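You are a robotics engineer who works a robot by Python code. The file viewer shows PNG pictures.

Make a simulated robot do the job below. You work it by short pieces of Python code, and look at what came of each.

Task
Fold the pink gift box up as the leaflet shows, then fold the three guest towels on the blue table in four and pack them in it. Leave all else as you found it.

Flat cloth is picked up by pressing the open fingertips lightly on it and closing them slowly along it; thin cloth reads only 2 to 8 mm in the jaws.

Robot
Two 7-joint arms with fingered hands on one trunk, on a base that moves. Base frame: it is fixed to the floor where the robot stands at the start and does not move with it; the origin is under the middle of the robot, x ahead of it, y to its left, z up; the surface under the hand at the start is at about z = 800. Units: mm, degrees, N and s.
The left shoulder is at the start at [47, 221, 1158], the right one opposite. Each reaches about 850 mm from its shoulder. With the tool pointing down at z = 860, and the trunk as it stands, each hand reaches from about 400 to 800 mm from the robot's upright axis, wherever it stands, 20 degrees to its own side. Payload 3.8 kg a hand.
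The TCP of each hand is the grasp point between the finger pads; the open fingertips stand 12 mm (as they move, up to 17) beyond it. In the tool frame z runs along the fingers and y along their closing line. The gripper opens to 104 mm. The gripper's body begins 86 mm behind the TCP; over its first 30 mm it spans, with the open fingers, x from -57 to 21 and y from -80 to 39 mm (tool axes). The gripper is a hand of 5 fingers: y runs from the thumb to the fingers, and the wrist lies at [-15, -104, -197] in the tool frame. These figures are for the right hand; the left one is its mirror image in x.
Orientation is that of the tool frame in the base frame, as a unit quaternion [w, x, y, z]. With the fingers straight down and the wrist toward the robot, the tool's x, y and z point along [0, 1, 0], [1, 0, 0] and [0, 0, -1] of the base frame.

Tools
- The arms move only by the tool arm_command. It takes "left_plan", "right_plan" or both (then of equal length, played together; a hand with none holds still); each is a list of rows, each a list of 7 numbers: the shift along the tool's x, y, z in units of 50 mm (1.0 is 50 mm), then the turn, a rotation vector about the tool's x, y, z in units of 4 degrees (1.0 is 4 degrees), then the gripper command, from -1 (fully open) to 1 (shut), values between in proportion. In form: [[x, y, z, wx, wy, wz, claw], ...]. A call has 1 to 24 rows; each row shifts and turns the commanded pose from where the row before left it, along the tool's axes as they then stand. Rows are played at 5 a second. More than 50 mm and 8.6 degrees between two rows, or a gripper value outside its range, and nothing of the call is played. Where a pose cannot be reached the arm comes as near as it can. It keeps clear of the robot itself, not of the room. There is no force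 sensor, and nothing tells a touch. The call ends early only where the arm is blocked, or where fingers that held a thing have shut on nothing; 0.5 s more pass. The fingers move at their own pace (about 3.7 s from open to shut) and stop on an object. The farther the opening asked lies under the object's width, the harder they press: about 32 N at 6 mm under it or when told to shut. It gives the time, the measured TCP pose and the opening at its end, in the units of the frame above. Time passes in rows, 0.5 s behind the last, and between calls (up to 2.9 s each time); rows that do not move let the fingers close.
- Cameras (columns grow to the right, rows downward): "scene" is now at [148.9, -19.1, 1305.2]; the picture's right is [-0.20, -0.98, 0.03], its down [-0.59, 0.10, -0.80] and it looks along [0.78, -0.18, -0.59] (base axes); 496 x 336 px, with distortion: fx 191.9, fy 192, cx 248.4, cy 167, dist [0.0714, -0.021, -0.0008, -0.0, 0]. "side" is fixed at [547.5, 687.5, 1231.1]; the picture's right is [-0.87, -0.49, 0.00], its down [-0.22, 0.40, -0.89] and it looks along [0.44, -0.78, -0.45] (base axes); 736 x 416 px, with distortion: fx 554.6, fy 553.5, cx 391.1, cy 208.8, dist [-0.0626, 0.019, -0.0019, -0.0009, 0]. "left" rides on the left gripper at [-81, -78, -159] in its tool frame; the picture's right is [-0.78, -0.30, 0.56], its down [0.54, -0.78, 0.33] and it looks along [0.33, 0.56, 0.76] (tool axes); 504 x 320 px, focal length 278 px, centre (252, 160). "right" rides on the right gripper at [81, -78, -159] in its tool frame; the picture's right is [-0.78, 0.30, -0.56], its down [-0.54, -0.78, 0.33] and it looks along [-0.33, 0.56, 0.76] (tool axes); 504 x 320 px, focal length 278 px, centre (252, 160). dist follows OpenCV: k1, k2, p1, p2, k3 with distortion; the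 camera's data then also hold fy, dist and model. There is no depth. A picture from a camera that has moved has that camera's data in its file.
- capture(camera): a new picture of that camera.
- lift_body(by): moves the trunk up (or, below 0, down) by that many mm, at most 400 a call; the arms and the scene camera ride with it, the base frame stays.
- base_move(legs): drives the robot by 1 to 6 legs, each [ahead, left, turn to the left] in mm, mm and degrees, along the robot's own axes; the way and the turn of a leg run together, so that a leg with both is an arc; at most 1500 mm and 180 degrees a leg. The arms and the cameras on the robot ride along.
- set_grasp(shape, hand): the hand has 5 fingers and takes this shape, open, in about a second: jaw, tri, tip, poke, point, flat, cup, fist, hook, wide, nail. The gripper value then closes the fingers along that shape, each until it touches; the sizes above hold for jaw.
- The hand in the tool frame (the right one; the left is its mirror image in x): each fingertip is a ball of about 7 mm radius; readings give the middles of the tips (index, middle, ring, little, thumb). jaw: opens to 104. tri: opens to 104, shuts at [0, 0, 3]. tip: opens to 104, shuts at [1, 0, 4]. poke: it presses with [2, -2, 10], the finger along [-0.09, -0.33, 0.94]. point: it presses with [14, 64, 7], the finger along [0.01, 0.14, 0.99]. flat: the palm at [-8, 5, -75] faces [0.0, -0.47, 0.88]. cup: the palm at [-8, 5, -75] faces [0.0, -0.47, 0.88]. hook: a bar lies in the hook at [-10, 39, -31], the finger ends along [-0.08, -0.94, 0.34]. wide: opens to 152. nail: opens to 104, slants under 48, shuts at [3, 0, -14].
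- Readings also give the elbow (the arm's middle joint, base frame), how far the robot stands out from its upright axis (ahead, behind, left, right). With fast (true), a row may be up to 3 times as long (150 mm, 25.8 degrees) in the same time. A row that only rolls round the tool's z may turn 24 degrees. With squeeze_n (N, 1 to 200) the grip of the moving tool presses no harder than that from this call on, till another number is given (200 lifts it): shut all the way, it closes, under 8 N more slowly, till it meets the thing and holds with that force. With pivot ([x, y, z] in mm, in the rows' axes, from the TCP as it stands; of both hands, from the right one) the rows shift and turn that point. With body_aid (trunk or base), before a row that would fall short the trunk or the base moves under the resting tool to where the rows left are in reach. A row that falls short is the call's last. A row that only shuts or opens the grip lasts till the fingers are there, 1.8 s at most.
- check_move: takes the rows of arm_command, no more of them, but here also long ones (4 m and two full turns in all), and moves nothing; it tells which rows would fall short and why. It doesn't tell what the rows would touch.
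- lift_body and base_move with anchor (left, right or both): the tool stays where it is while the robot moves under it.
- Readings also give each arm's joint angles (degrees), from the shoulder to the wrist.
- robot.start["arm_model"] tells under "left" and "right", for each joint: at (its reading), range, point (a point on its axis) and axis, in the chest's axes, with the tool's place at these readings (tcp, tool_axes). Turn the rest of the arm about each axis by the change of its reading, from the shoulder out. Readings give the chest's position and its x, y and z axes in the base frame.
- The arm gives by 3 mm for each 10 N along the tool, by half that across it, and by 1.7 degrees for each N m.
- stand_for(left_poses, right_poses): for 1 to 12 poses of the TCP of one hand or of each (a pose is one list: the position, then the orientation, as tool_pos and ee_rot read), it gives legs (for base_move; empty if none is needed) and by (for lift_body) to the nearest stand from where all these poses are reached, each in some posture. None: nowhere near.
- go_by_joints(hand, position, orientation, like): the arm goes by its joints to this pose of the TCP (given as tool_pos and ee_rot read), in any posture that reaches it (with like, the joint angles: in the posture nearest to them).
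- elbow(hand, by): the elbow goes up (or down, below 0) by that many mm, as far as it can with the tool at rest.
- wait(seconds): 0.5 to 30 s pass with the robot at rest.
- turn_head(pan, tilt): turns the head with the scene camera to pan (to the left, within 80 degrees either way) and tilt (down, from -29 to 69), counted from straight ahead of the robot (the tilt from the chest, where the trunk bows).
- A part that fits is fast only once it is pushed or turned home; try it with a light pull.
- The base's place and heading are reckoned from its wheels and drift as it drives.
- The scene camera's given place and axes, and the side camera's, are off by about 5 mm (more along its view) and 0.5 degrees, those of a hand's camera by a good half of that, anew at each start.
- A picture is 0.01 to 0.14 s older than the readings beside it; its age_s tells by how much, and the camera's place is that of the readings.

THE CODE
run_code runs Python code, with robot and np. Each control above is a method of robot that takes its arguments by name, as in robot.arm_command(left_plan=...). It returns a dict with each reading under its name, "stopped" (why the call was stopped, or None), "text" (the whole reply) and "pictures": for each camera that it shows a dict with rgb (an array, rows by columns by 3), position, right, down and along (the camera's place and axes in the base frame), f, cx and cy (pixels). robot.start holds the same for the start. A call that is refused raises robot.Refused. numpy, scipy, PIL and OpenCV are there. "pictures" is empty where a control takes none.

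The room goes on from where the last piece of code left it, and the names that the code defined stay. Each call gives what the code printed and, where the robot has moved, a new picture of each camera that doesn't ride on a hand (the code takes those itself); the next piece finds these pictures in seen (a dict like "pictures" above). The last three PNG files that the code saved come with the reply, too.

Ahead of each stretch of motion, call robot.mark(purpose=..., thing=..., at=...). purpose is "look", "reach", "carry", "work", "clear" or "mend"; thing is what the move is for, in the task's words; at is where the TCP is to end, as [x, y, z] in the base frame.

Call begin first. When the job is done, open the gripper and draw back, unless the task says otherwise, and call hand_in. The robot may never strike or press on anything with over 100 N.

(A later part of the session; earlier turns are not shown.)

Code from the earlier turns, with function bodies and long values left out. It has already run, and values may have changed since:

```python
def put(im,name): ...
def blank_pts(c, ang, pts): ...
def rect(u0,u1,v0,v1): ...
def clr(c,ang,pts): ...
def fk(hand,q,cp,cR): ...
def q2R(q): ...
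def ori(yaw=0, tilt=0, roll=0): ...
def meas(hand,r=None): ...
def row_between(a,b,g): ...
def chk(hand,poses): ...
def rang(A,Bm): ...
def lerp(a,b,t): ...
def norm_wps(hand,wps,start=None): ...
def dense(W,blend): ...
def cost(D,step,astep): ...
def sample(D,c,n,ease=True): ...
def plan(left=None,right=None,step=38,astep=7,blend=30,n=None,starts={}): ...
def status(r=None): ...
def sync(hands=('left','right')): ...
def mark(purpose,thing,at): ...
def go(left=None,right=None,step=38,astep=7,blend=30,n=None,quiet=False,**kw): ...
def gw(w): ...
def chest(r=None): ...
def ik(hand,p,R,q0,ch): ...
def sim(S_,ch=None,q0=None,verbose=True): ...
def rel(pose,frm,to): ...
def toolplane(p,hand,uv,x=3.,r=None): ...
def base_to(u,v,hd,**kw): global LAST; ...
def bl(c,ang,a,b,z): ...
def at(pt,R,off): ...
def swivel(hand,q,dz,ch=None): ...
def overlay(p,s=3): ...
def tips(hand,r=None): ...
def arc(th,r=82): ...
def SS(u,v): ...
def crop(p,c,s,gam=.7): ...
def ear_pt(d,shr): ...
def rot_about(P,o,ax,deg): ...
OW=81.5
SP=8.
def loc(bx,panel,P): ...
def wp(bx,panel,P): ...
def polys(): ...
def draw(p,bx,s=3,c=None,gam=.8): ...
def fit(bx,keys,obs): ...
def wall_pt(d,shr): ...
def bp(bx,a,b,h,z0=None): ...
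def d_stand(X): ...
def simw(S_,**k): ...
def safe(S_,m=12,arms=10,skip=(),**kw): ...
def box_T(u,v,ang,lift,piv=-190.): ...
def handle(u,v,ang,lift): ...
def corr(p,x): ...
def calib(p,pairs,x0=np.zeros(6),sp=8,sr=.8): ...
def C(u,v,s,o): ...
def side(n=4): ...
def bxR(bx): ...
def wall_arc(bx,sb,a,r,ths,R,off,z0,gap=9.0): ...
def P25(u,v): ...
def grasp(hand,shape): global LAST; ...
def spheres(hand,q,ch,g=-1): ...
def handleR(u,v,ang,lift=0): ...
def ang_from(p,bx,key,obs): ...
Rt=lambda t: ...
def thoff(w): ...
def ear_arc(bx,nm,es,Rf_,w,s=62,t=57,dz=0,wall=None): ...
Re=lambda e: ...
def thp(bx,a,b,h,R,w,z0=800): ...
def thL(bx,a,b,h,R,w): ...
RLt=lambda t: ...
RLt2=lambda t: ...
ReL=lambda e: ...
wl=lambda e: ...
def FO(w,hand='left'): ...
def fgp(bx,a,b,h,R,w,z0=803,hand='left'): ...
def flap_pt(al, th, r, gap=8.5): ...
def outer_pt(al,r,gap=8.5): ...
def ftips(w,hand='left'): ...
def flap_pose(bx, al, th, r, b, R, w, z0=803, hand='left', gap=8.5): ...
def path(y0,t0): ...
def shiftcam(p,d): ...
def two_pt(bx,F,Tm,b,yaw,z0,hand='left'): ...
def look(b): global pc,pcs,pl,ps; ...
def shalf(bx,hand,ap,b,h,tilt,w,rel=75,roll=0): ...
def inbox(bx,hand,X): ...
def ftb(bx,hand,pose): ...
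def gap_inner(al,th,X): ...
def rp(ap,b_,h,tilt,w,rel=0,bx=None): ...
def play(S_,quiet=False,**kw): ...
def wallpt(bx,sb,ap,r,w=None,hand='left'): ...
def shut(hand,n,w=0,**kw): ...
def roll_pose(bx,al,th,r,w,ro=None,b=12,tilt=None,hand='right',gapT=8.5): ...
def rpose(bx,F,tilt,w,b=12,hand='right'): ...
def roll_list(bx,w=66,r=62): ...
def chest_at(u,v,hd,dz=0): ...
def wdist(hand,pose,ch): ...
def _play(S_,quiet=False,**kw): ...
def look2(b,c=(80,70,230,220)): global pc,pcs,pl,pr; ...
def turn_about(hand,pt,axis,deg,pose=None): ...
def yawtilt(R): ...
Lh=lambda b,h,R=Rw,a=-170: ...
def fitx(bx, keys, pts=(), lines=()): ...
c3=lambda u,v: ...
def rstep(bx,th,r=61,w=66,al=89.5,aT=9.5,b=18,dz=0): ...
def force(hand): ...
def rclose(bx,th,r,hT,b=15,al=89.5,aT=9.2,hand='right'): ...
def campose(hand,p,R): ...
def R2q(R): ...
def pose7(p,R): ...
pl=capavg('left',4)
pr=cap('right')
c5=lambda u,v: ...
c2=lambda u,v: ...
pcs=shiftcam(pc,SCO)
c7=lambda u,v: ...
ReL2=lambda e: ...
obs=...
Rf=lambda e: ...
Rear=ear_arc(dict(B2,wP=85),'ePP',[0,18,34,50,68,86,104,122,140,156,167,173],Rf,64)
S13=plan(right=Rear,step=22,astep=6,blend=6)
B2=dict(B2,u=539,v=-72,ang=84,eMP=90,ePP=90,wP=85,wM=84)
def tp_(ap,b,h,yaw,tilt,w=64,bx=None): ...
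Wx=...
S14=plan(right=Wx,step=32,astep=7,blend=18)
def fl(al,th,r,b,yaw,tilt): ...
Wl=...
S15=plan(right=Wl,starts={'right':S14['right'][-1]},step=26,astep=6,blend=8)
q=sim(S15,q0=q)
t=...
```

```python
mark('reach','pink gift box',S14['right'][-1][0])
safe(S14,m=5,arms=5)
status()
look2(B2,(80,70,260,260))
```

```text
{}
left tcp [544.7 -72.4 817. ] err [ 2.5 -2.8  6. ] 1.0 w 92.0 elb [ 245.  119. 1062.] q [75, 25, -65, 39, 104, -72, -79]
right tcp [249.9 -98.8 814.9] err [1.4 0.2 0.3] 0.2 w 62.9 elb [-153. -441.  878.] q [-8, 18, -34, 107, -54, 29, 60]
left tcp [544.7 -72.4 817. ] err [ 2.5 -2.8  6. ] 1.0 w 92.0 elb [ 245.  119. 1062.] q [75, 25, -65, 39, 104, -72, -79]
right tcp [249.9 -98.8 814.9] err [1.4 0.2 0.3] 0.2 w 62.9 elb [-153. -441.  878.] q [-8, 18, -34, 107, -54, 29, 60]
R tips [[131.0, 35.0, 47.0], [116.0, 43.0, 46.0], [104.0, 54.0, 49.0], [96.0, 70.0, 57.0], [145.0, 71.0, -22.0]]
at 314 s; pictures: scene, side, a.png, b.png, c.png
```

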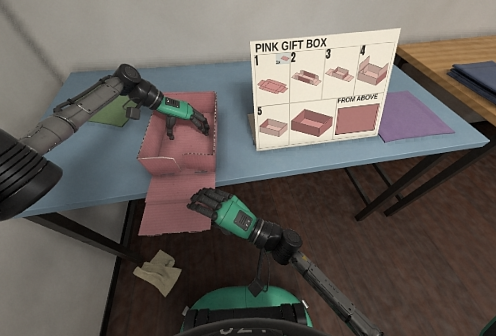

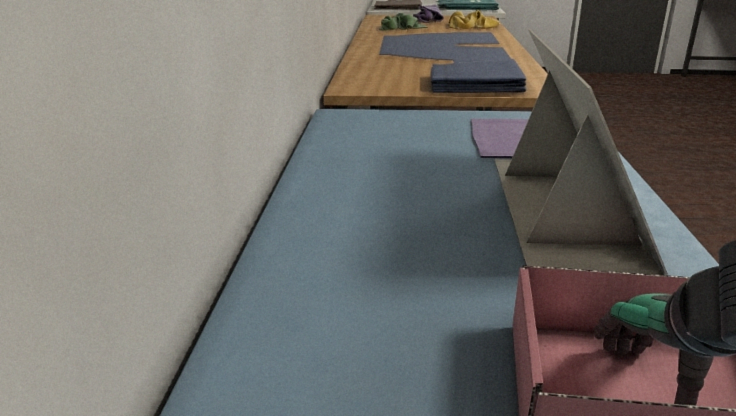

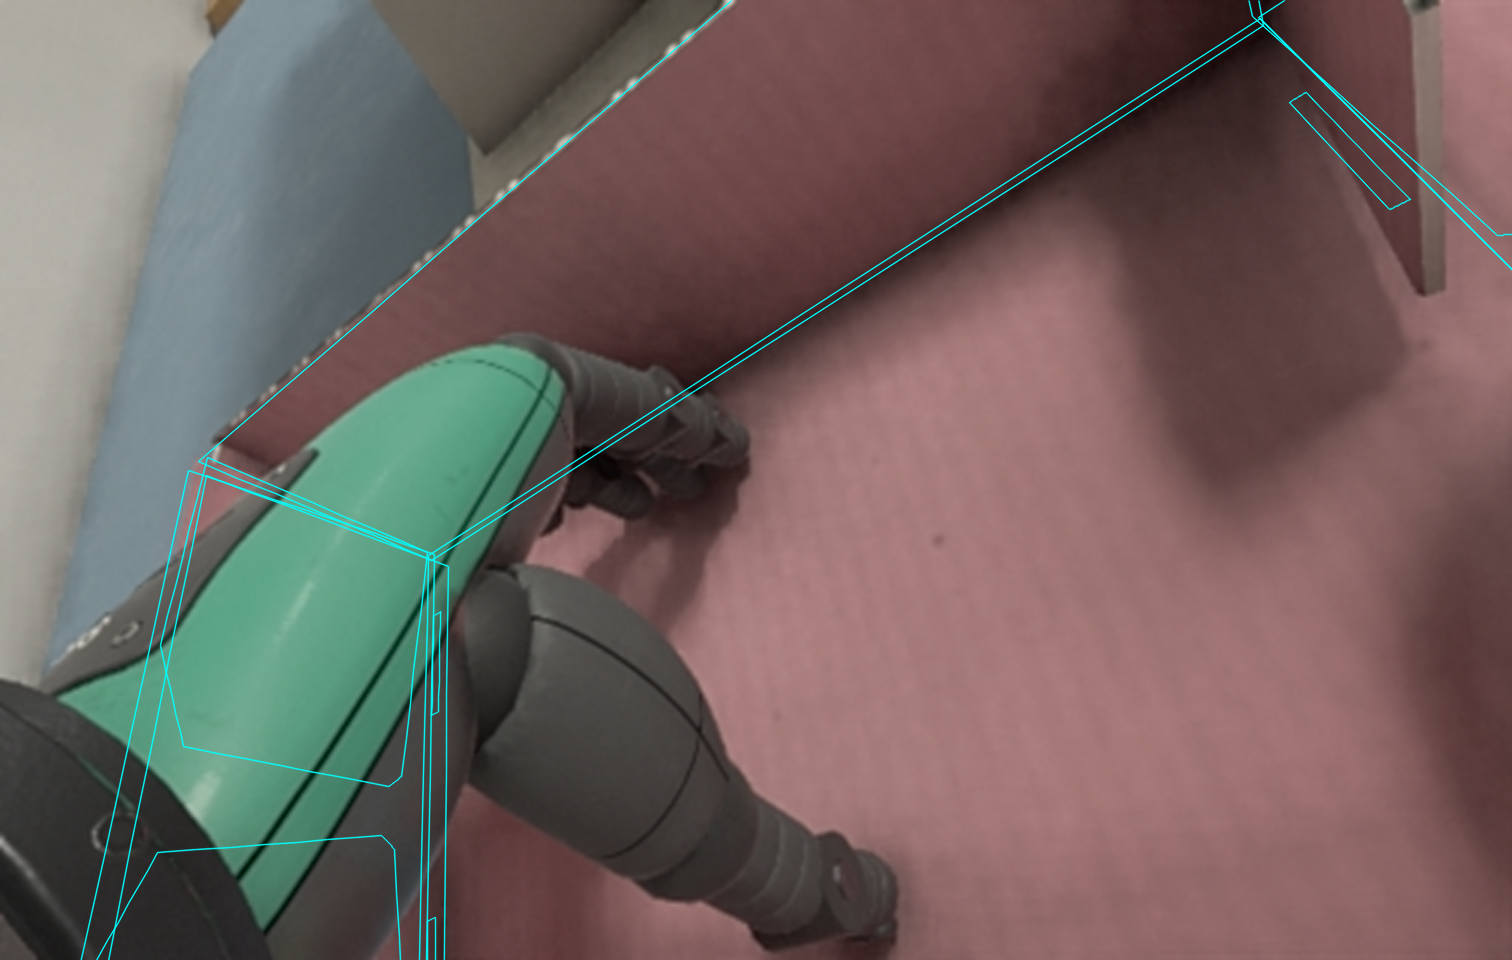

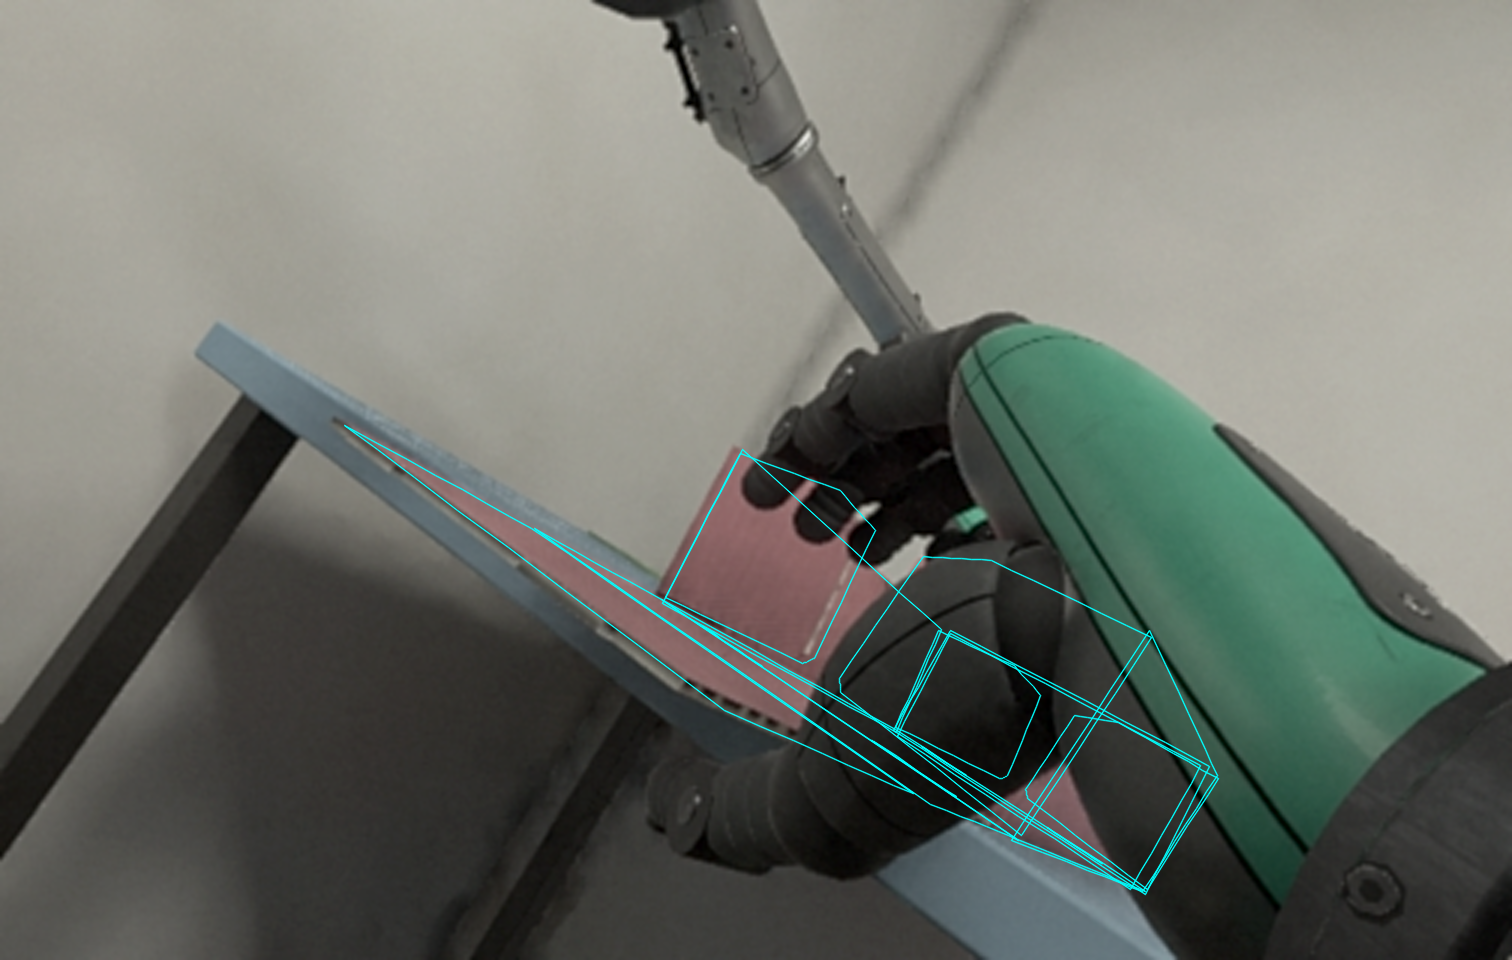

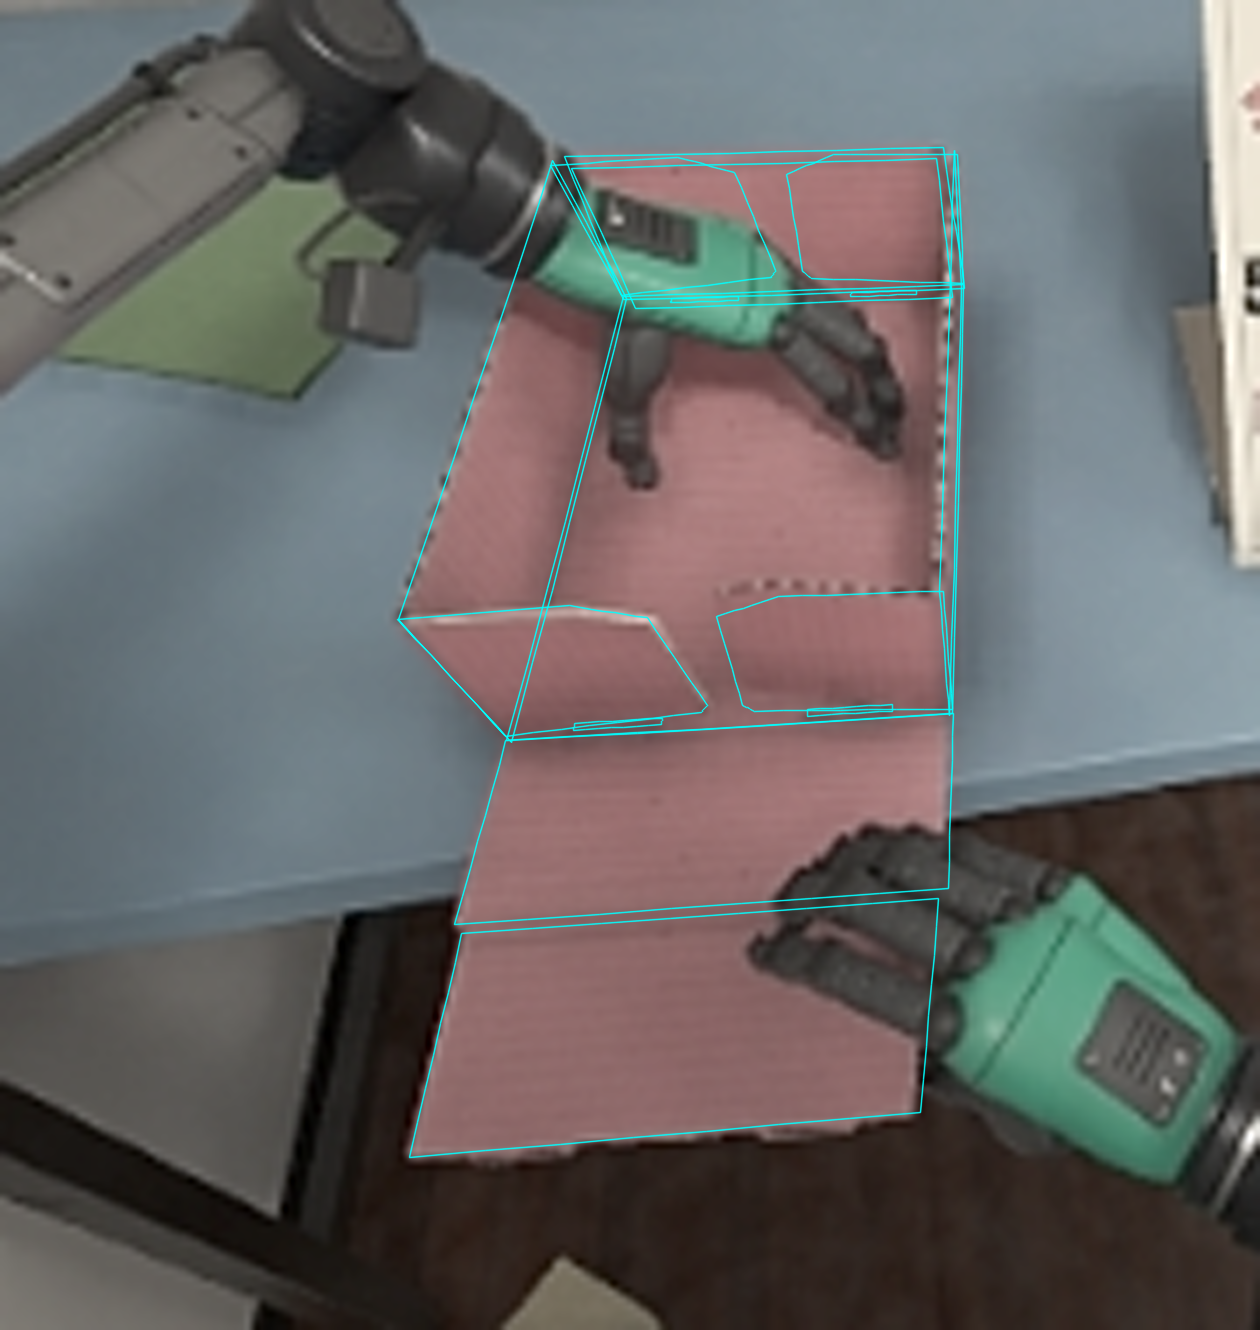

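```python
mark('work','pink gift box',S15['right'][-1][0])
safe(S15,m=5,arms=5)
status()
look2(dict(B2,oP=90,iP=82),(80,70,260,260))
```

```text
{'arms': 39}
left tcp [544.7 -72.4 816.9] err [ 2.5 -2.8  5.9] 0.7 w 92.8 elb [ 245.  119. 1062.] q [75, 25, -65, 39, 104, -72, -79]
right tcp [477.5 -88.7 936.8] err [ 0.7 -0.   0.7] 0.4 w 60.7 elb [  98. -397.  934.] q [45, 4, -64, 94, -34, -61, 66]
left tcp [544.7 -72.4 816.9] err [ 2.5 -2.8  5.9] 0.7 w 92.8 elb [ 245.  119. 1062.] q [75, 25, -65, 39, 104, -72, -79]
right tcp [477.5 -88.7 936.8] err [ 0.7 -0.   0.7] 0.4 w 60.7 elb [  98. -397.  934.] q [45, 4, -64, 94, -34, -61, 66]
R tips [[-117.0, 12.0, 161.0], [-121.0, 28.0, 160.0], [-122.0, 44.0, 164.0], [-117.0, 61.0, 174.0], [-63.0, 27.0, 107.0]]
at 317 s; pictures: scene, side, a.png, b.png, c.png
```

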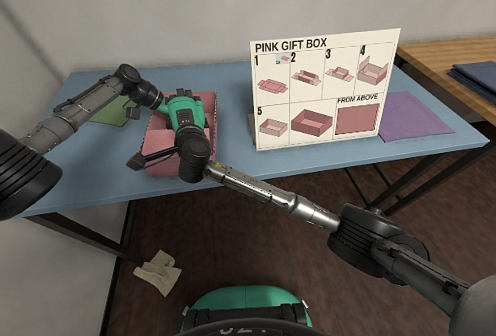

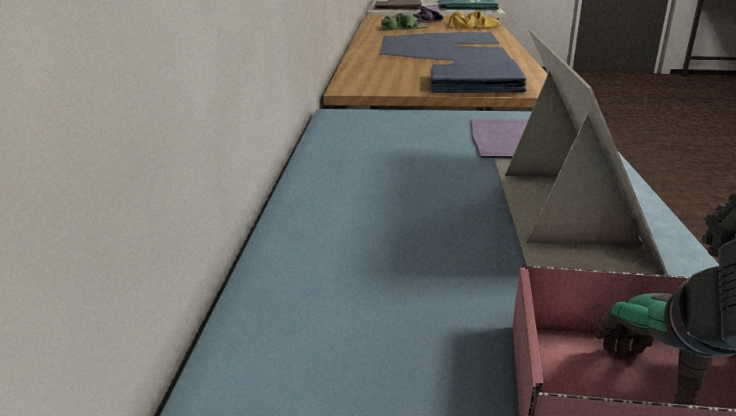

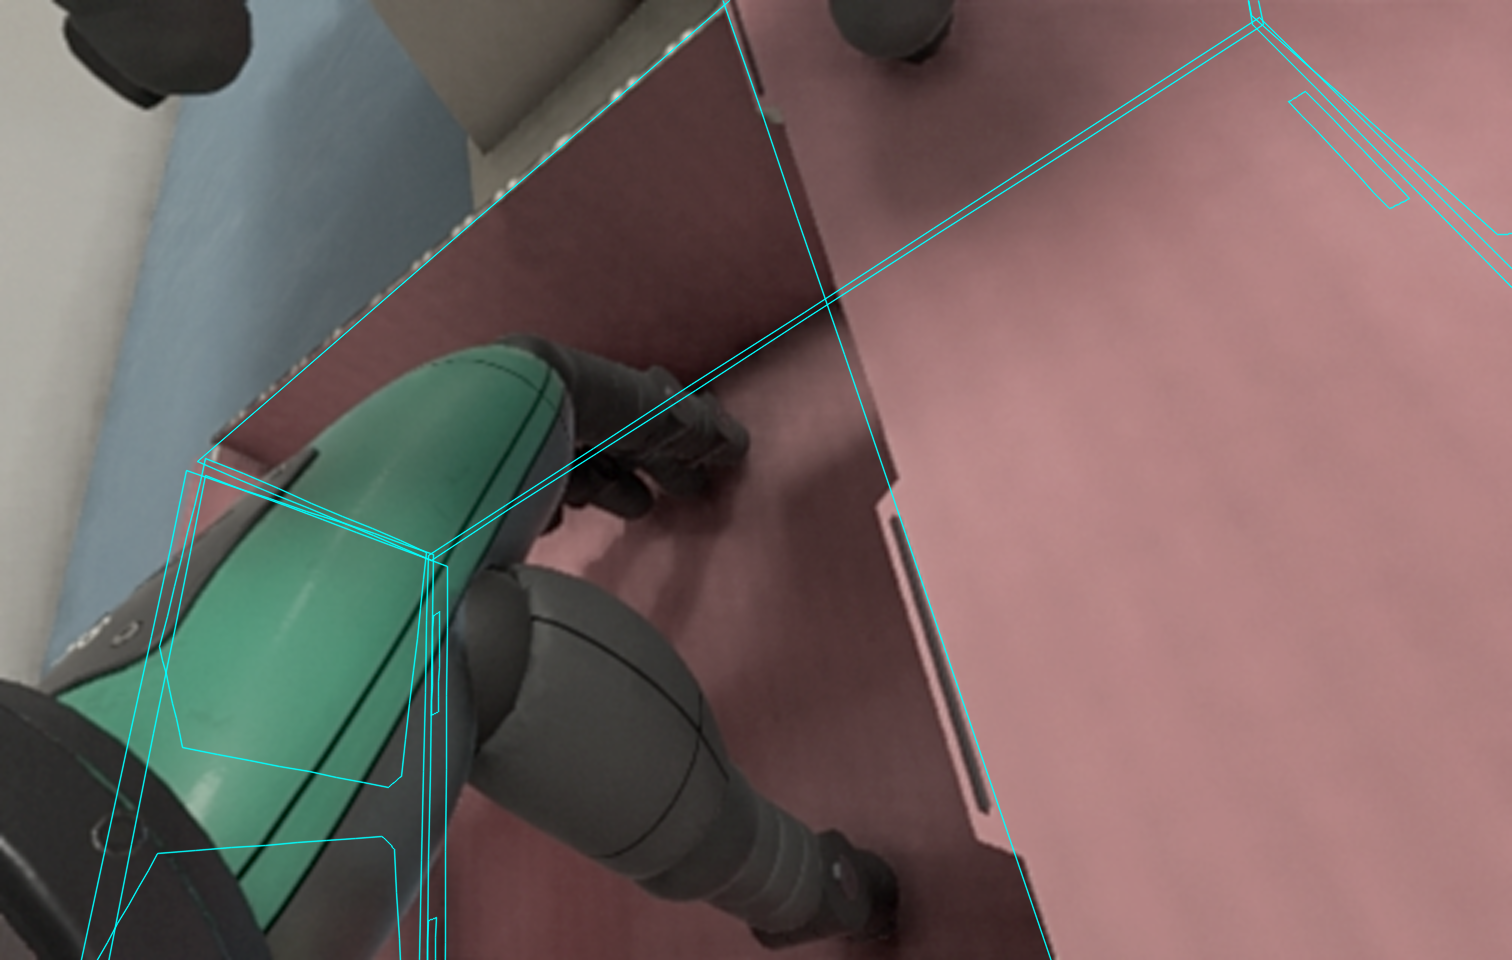

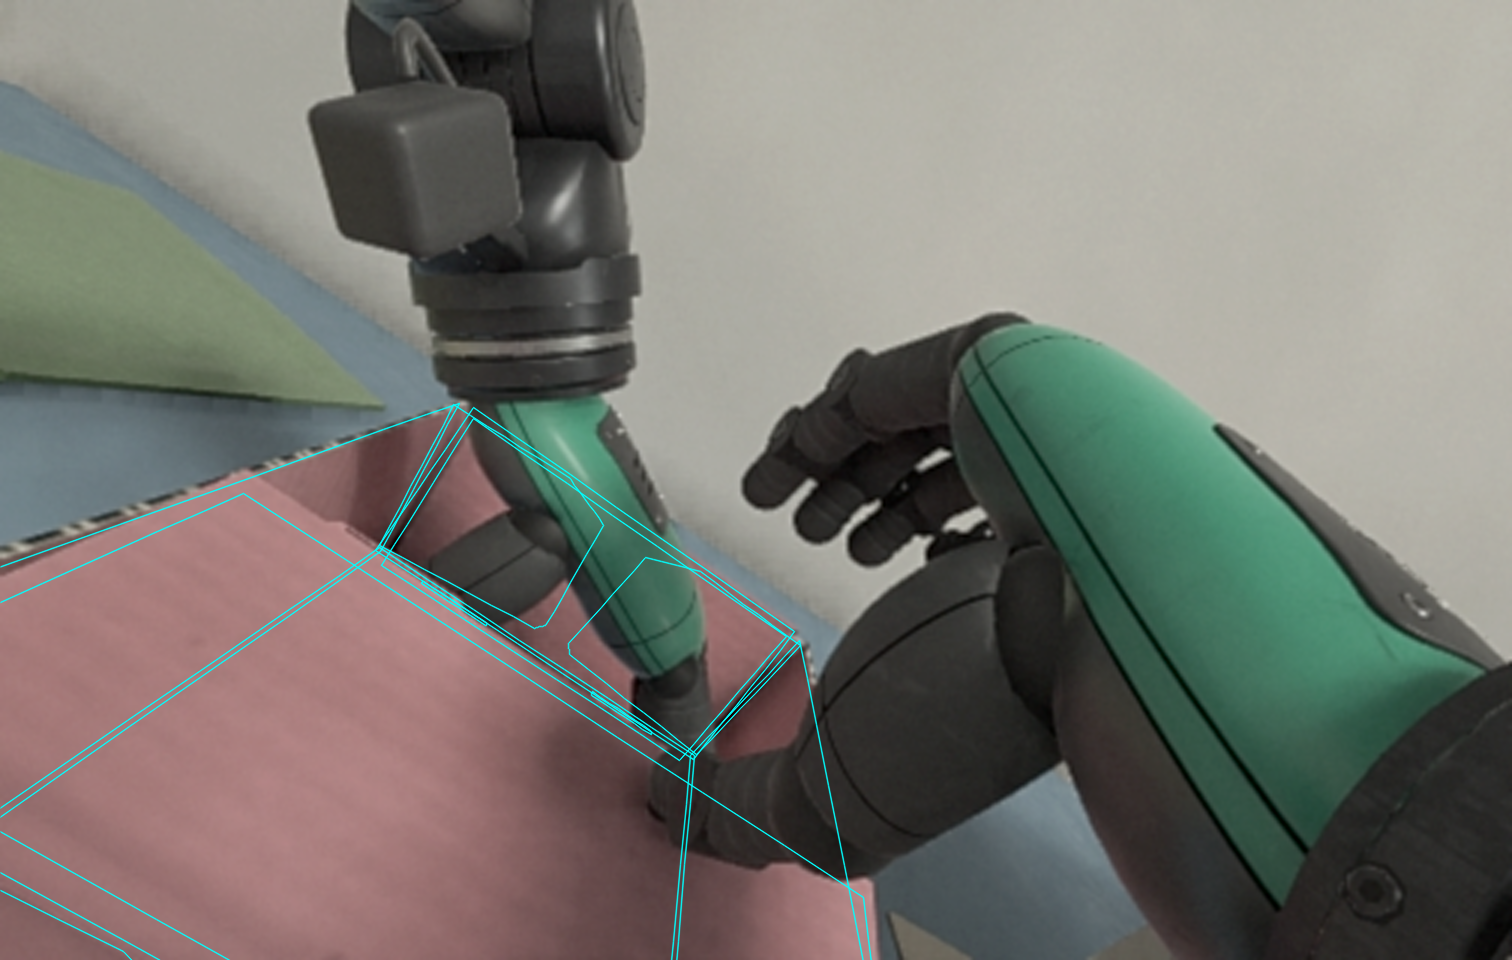

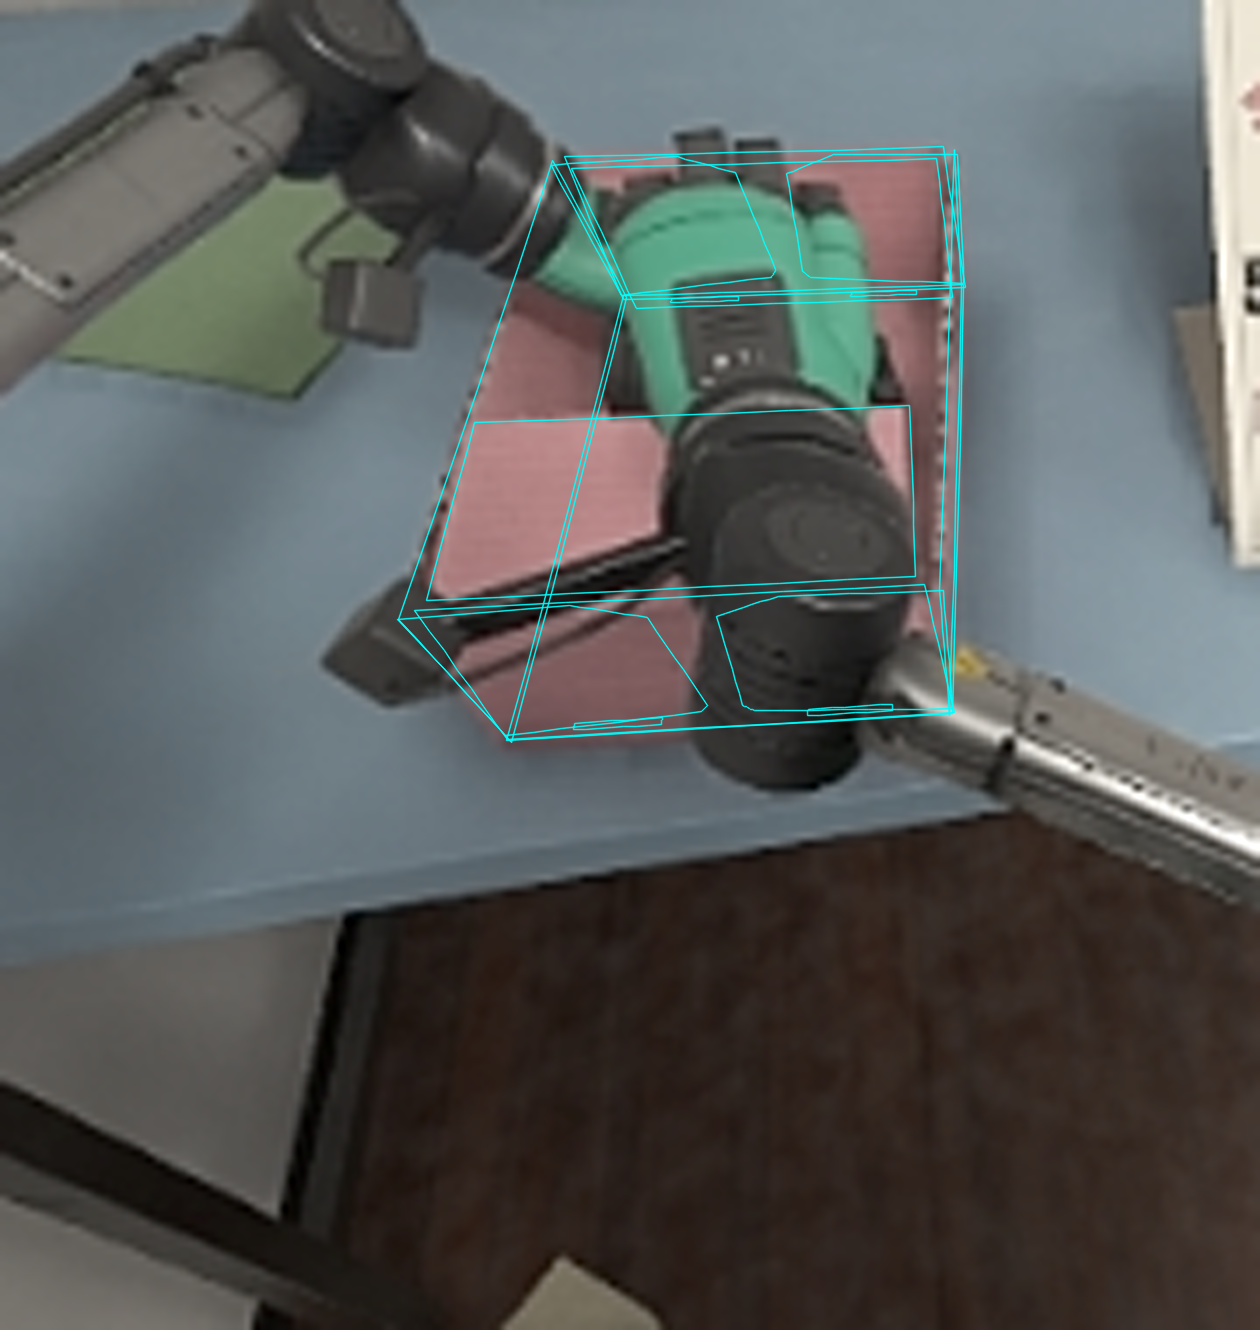

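```python
b0=dict(B2,oP=90,iP=82)
bb=fitx(b0,['oP','iP'],pts=[(pr,'iP',(321,-86),np.array([224,468])/3-.33)],lines=[(pl,'iP',(321,-86),(321,86),np.array([[790,135],[897,480],[1023,858],[1055,955]])/3-.33),(pcs,'iP',(321,-86),(321,86),np.array([[476,420],[650,413],[905,405]])/7+[80,70]-.43)])
put(crop(pcs,(120,120,240,200),10,.8),'c.png')
W=[tp_(-35,24,106,0,52),tp_(-6,20,100,-4,57),tp_(11,18,90,-6,58),tp_(9.5,18,70,-6,58),rstep(B2,55)]
for w in W: print(ftb(B2,'right',w).round().tolist(), np.round(yawtilt(w[1])))
for th in (50,60,70,80,90,100,110,121): w=rstep(B2,th,dz=-1.5); print(th,ftb(B2,'right',w)[[1,4]].round().tolist(), np.round(yawtilt(w[1])))
for th,r in ((126,61),(135,60),(145,60),(153,60),(161,59)): w=rclose(B2,th,r,31); print(th,ftb(B2,'right',w)[[1,4]].round().tolist(), np.round(yawtilt(w[1])),round((1-w[2])*52))
```

```text
{'oP': 88.9, 'iP': 78.6} res px [ 9.1  1.1  4.4  0.8 -0.8 -1.2  0.7  0.6  1. ]
[[-83.0, 13.0, 168.0], [-85.0, 30.0, 167.0], [-84.0, 47.0, 170.0], [-71.0, 63.0, 179.0], [-35.0, 24.0, 106.0]] [ 0. 52.]
[[-49.0, 12.0, 166.0], [-50.0, 29.0, 165.0], [-48.0, 47.0, 168.0], [-32.0, 62.0, 175.0], [-6.0, 20.0, 100.0]] [-4. 57.]
[[-31.0, 12.0, 156.0], [-32.0, 29.0, 156.0], [-28.0, 46.0, 159.0], [-13.0, 60.0, 166.0], [11.0, 18.0, 90.0]] [-6. 58.]
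[[-33.0, 12.0, 136.0], [-33.0, 29.0, 136.0], [-30.0, 46.0, 139.0], [-14.0, 60.0, 146.0], [9.0, 18.0, 70.0]] [-6. 58.]
[[-47.0, 1.0, 133.0], [-48.0, 18.0, 132.0], [-45.0, 35.0, 136.0], [-31.0, 49.0, 146.0], [10.0, 7.0, 77.0]] [-6. 45.]
50 [[-43.0, 18.0, 135.0], [10.0, 7.0, 75.0]] [-6. 49.]
60 [[-51.0, 18.0, 127.0], [10.0, 7.0, 75.0]] [-6. 41.]
70 [[-58.0, 18.0, 117.0], [10.0, 7.0, 74.0]] [-6. 33.]
80 [[-63.0, 18.0, 107.0], [10.0, 7.0, 73.0]] [-6. 26.]
90 [[-66.0, 18.0, 96.0], [10.0, 7.0, 69.0]] [-6. 21.]
100 [[-67.0, 18.0, 85.0], [10.0, 7.0, 61.0]] [-6. 18.]
110 [[-66.0, 18.0, 74.0], [10.0, 7.0, 47.0]] [-6. 20.]
121 [[-63.0, 18.0, 62.0], [10.0, 7.0, 28.0]] [-6. 26.]
126 [[-61.0, 15.0, 58.0], [10.0, 4.0, 32.0]] [-6. 21.] 61
135 [[-55.0, 15.0, 50.0], [10.0, 4.0, 32.0]] [-6. 16.] 53
145 [[-49.0, 15.0, 42.0], [9.0, 4.0, 32.0]] [-6. 10.] 44
153 [[-42.0, 15.0, 36.0], [9.0, 4.0, 32.0]] [-6.  5.] 37
161 [[-35.0, 15.0, 32.0], [9.0, 4.0, 32.0]] [-6.  1.] 29
at 317 s; pictures: c.png
```

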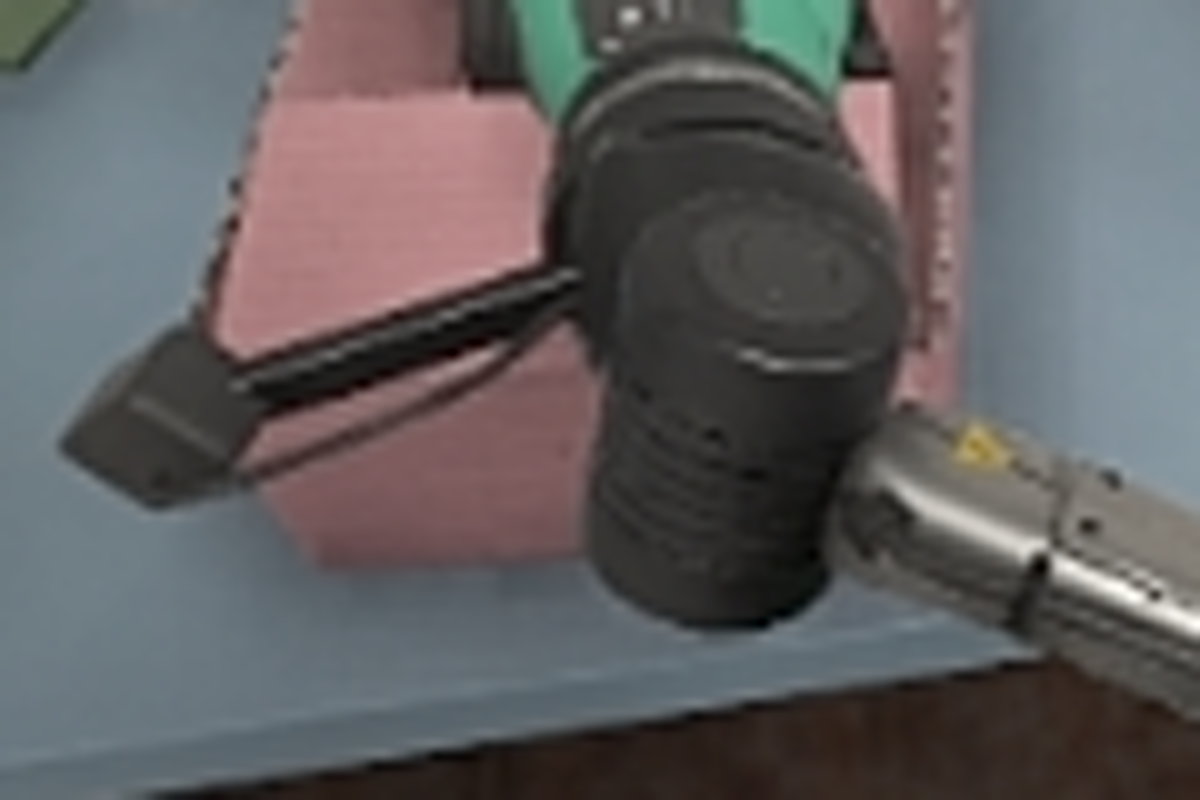

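```python
W=[tp_(-35,22,106,0,52),tp_(-6,16,100,-4,57),tp_(12,11,90,-6,57),rstep(B2,50,aT=11)]+[rstep(B2,th,aT=11,dz=-1.0) for th in (60,70,80,90,100)]
S16=plan(right=W,step=16,astep=6,blend=6)
for ps in S16['right']:
    t=ftb(B2,'right',ps); print('  thumb',t[-1].round(),'mid',t[1].round(),'yt',np.round(yawtilt(ps[1])), 'w',round((1-ps[2])*52))
print(chk('right',S16['right'])[:400])
sim(S16)
```

```text
thumb [-54.  26. 106.] mid [-110.   28.  162.] yt [ 4. 47.] w 64
  thumb [-41.  23. 106.] mid [-93.  28. 166.] yt [ 1. 50.] w 64
  thumb [-28.  20. 104.] mid [-77.  27. 167.] yt [-1. 53.] w 64
  thumb [-14.  18. 102.] mid [-60.  26. 166.] yt [-3. 56.] w 64
  thumb [-1. 15. 97.] mid [-45.  24. 162.] yt [-5. 57.] w 64
  thumb [11. 11. 89.] mid [-34.  22. 153.] yt [-6. 56.] w 64
  thumb [12.  8. 81.] mid [-40.  19. 142.] yt [-6. 50.] w 65
  thumb [12.  7. 78.] mid [-46.  18. 133.] yt [-6. 44.] w 66
  thumb [12.  7. 77.] mid [-52.  18. 127.] yt [-6. 39.] w 66
  thumb [12.  7. 77.] mid [-56.  18. 120.] yt [-6. 33.] w 66
  thumb [12.  7. 77.] mid [-60.  18. 113.] yt [-6. 27.] w 66
  thumb [12.  7. 75.] mid [-64.  18. 104.] yt [-6. 22.] w 66
  thumb [11.  7. 72.] mid [-66.  18.  94.] yt [-6. 17.] w 66
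  thumb [11.  7. 66.] mid [-67.  18.  86.] yt [-6. 15.] w 66
every row is in reach
right fingertips at the last pose, as now bent (base frame): [[436.0, 155.0, 886.0], [442.0, 139.0, 886.0], [448.0, 124.0, 889.0], [452.0, 108.0, 902.0], [366.0, 120.0, 867.0]]
14 rows {'right ik': (0, 13, ''), 'right stand': (151, 0, 'fing'), 'right table': (136, 5, 'wrist'), 'right wall': (410, 7, 'cam'), 'arms': (25, 12, 'fore/cam')}
   right [ 39. -13. -55.  88. -23. -85.  52.] elbow [  79. -310.  928.]
at 320 s; pictures: scene, side
```

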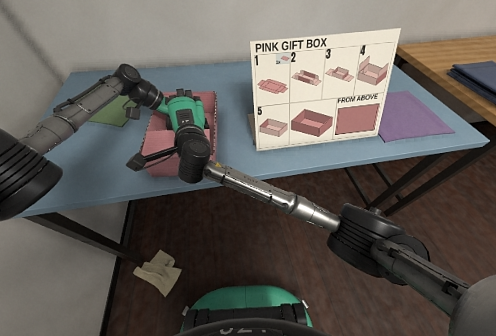

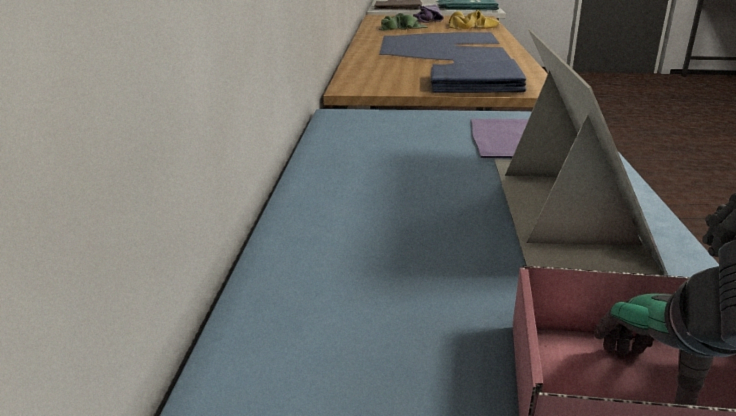

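```python
W2=[rstep(B2,th,aT=11,dz=-1.0) for th in (110,121)]+[rclose(B2,th,r,31,aT=10.5) for th,r in ((126,61),(135,60),(145,60),(153,60),(161,59))]
S17=plan(right=W2,step=12,astep=5,blend=4,starts={'right':S16['right'][-1]})
q=sim(S16,verbose=False); sim(S17,q0=q)
print(chk('right',S16['right'][::2]+S17['right'])[:600])
print([ (k,j.get('range')) for k,j in enumerate(robot.start['arm_model']['right']['joints'])] if 'joints' in robot.start['arm_model']['right'] else robot.start['arm_model']['right'])
```

```text
8 rows {'right ik': (0, 7, ''), 'right stand': (165, 1, 'fing'), 'right table': (101, 7, 'knuck'), 'right wall': (413, 3, 'cam'), 'arms': (27, 7, 'fore/cam')}
   right [ 39. -16. -51.  80. -14. -88.  49.] elbow [  82. -297.  935.]
every row is in reach
right fingertips at the last pose, as now bent (base frame): [[421.0, 152.0, 832.0], [427.0, 136.0, 832.0], [434.0, 122.0, 835.0], [441.0, 107.0, 848.0], [350.0, 117.0, 832.0]]
{'at': [66.95, 50.4, -46.87, 125.13, 50.4, -97.57, 56.26], 'range': [[-66.0, 170.0], [-23.0, 147.0], [-147.0, 147.0], [2.0, 144.0], [-164.0, 164.0], [-115.0, 115.0], [-172.0, 172.0]], 'point': [[39.7, -152.1, 0.2], [39.7, -221.1, 0.2], [91.1, -288.6, -21.6], [234.2, -432.4, -60.5], [293.7, -356.6, -9.4], [361.6, -172.9, 97.3], [400.2, -173.2, 58.0]], 'axis': [[0.0, -1.0, 0.0], [-0.3913, 0.0, -0.9203], [0.5866, -0.7705, -0.2494], [-0.1993, -0.4358, 0.8777], [0.3044, 0.8238, 0.4782], [0.5906, -0.5571, 0.5838], [0.7007, -0.0048, -0.7135]], 'slides': [False, False, False, False, False, False, False], 'tcp': [490.9, -158.9, -84.7], 'tool_axes': [[0.0048, 1.0, -0.002], [0.9915, -0.0045, 0.1302], [0.1302, -0.0026, -0.9915]]}
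at 322 s; pictures: scene, side
```

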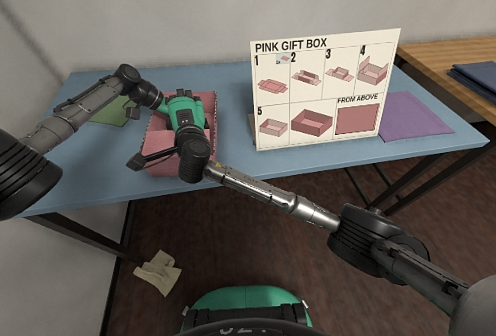

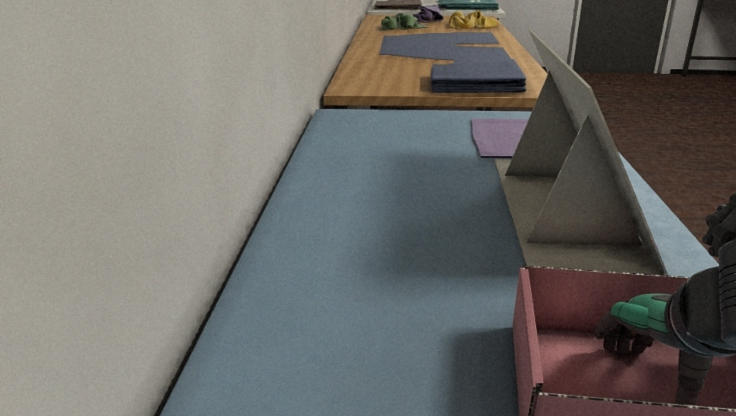

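```python
mark('work','pink gift box',S16['right'][-1][0])
safe(S16,m=5,arms=5)
look2(dict(B2,oP=90,iP=100),(80,70,260,260))
```

```text
{'arms': 25}
left tcp [543.2 -73.4 816.6] err [ 0.9 -3.8  5.6] 0.7 w 90.9 elb [ 245.  118. 1061.] q [74, 25, -65, 38, 104, -72, -79]
right tcp [418.2 -66.8 902.5] err [ 0.3 -0.5 22.7] 1.3 w 67.9 elb [ 150. -363.  991.] q [60, -4, -71, 88, 2, -91, 69]
R tips [[-66.0, 1.0, 108.0], [-67.0, 18.0, 108.0], [-67.0, 35.0, 111.0], [-67.0, 50.0, 123.0], [10.0, 9.0, 92.0]]
at 325 s; pictures: scene, side, a.png, b.png, c.png
```

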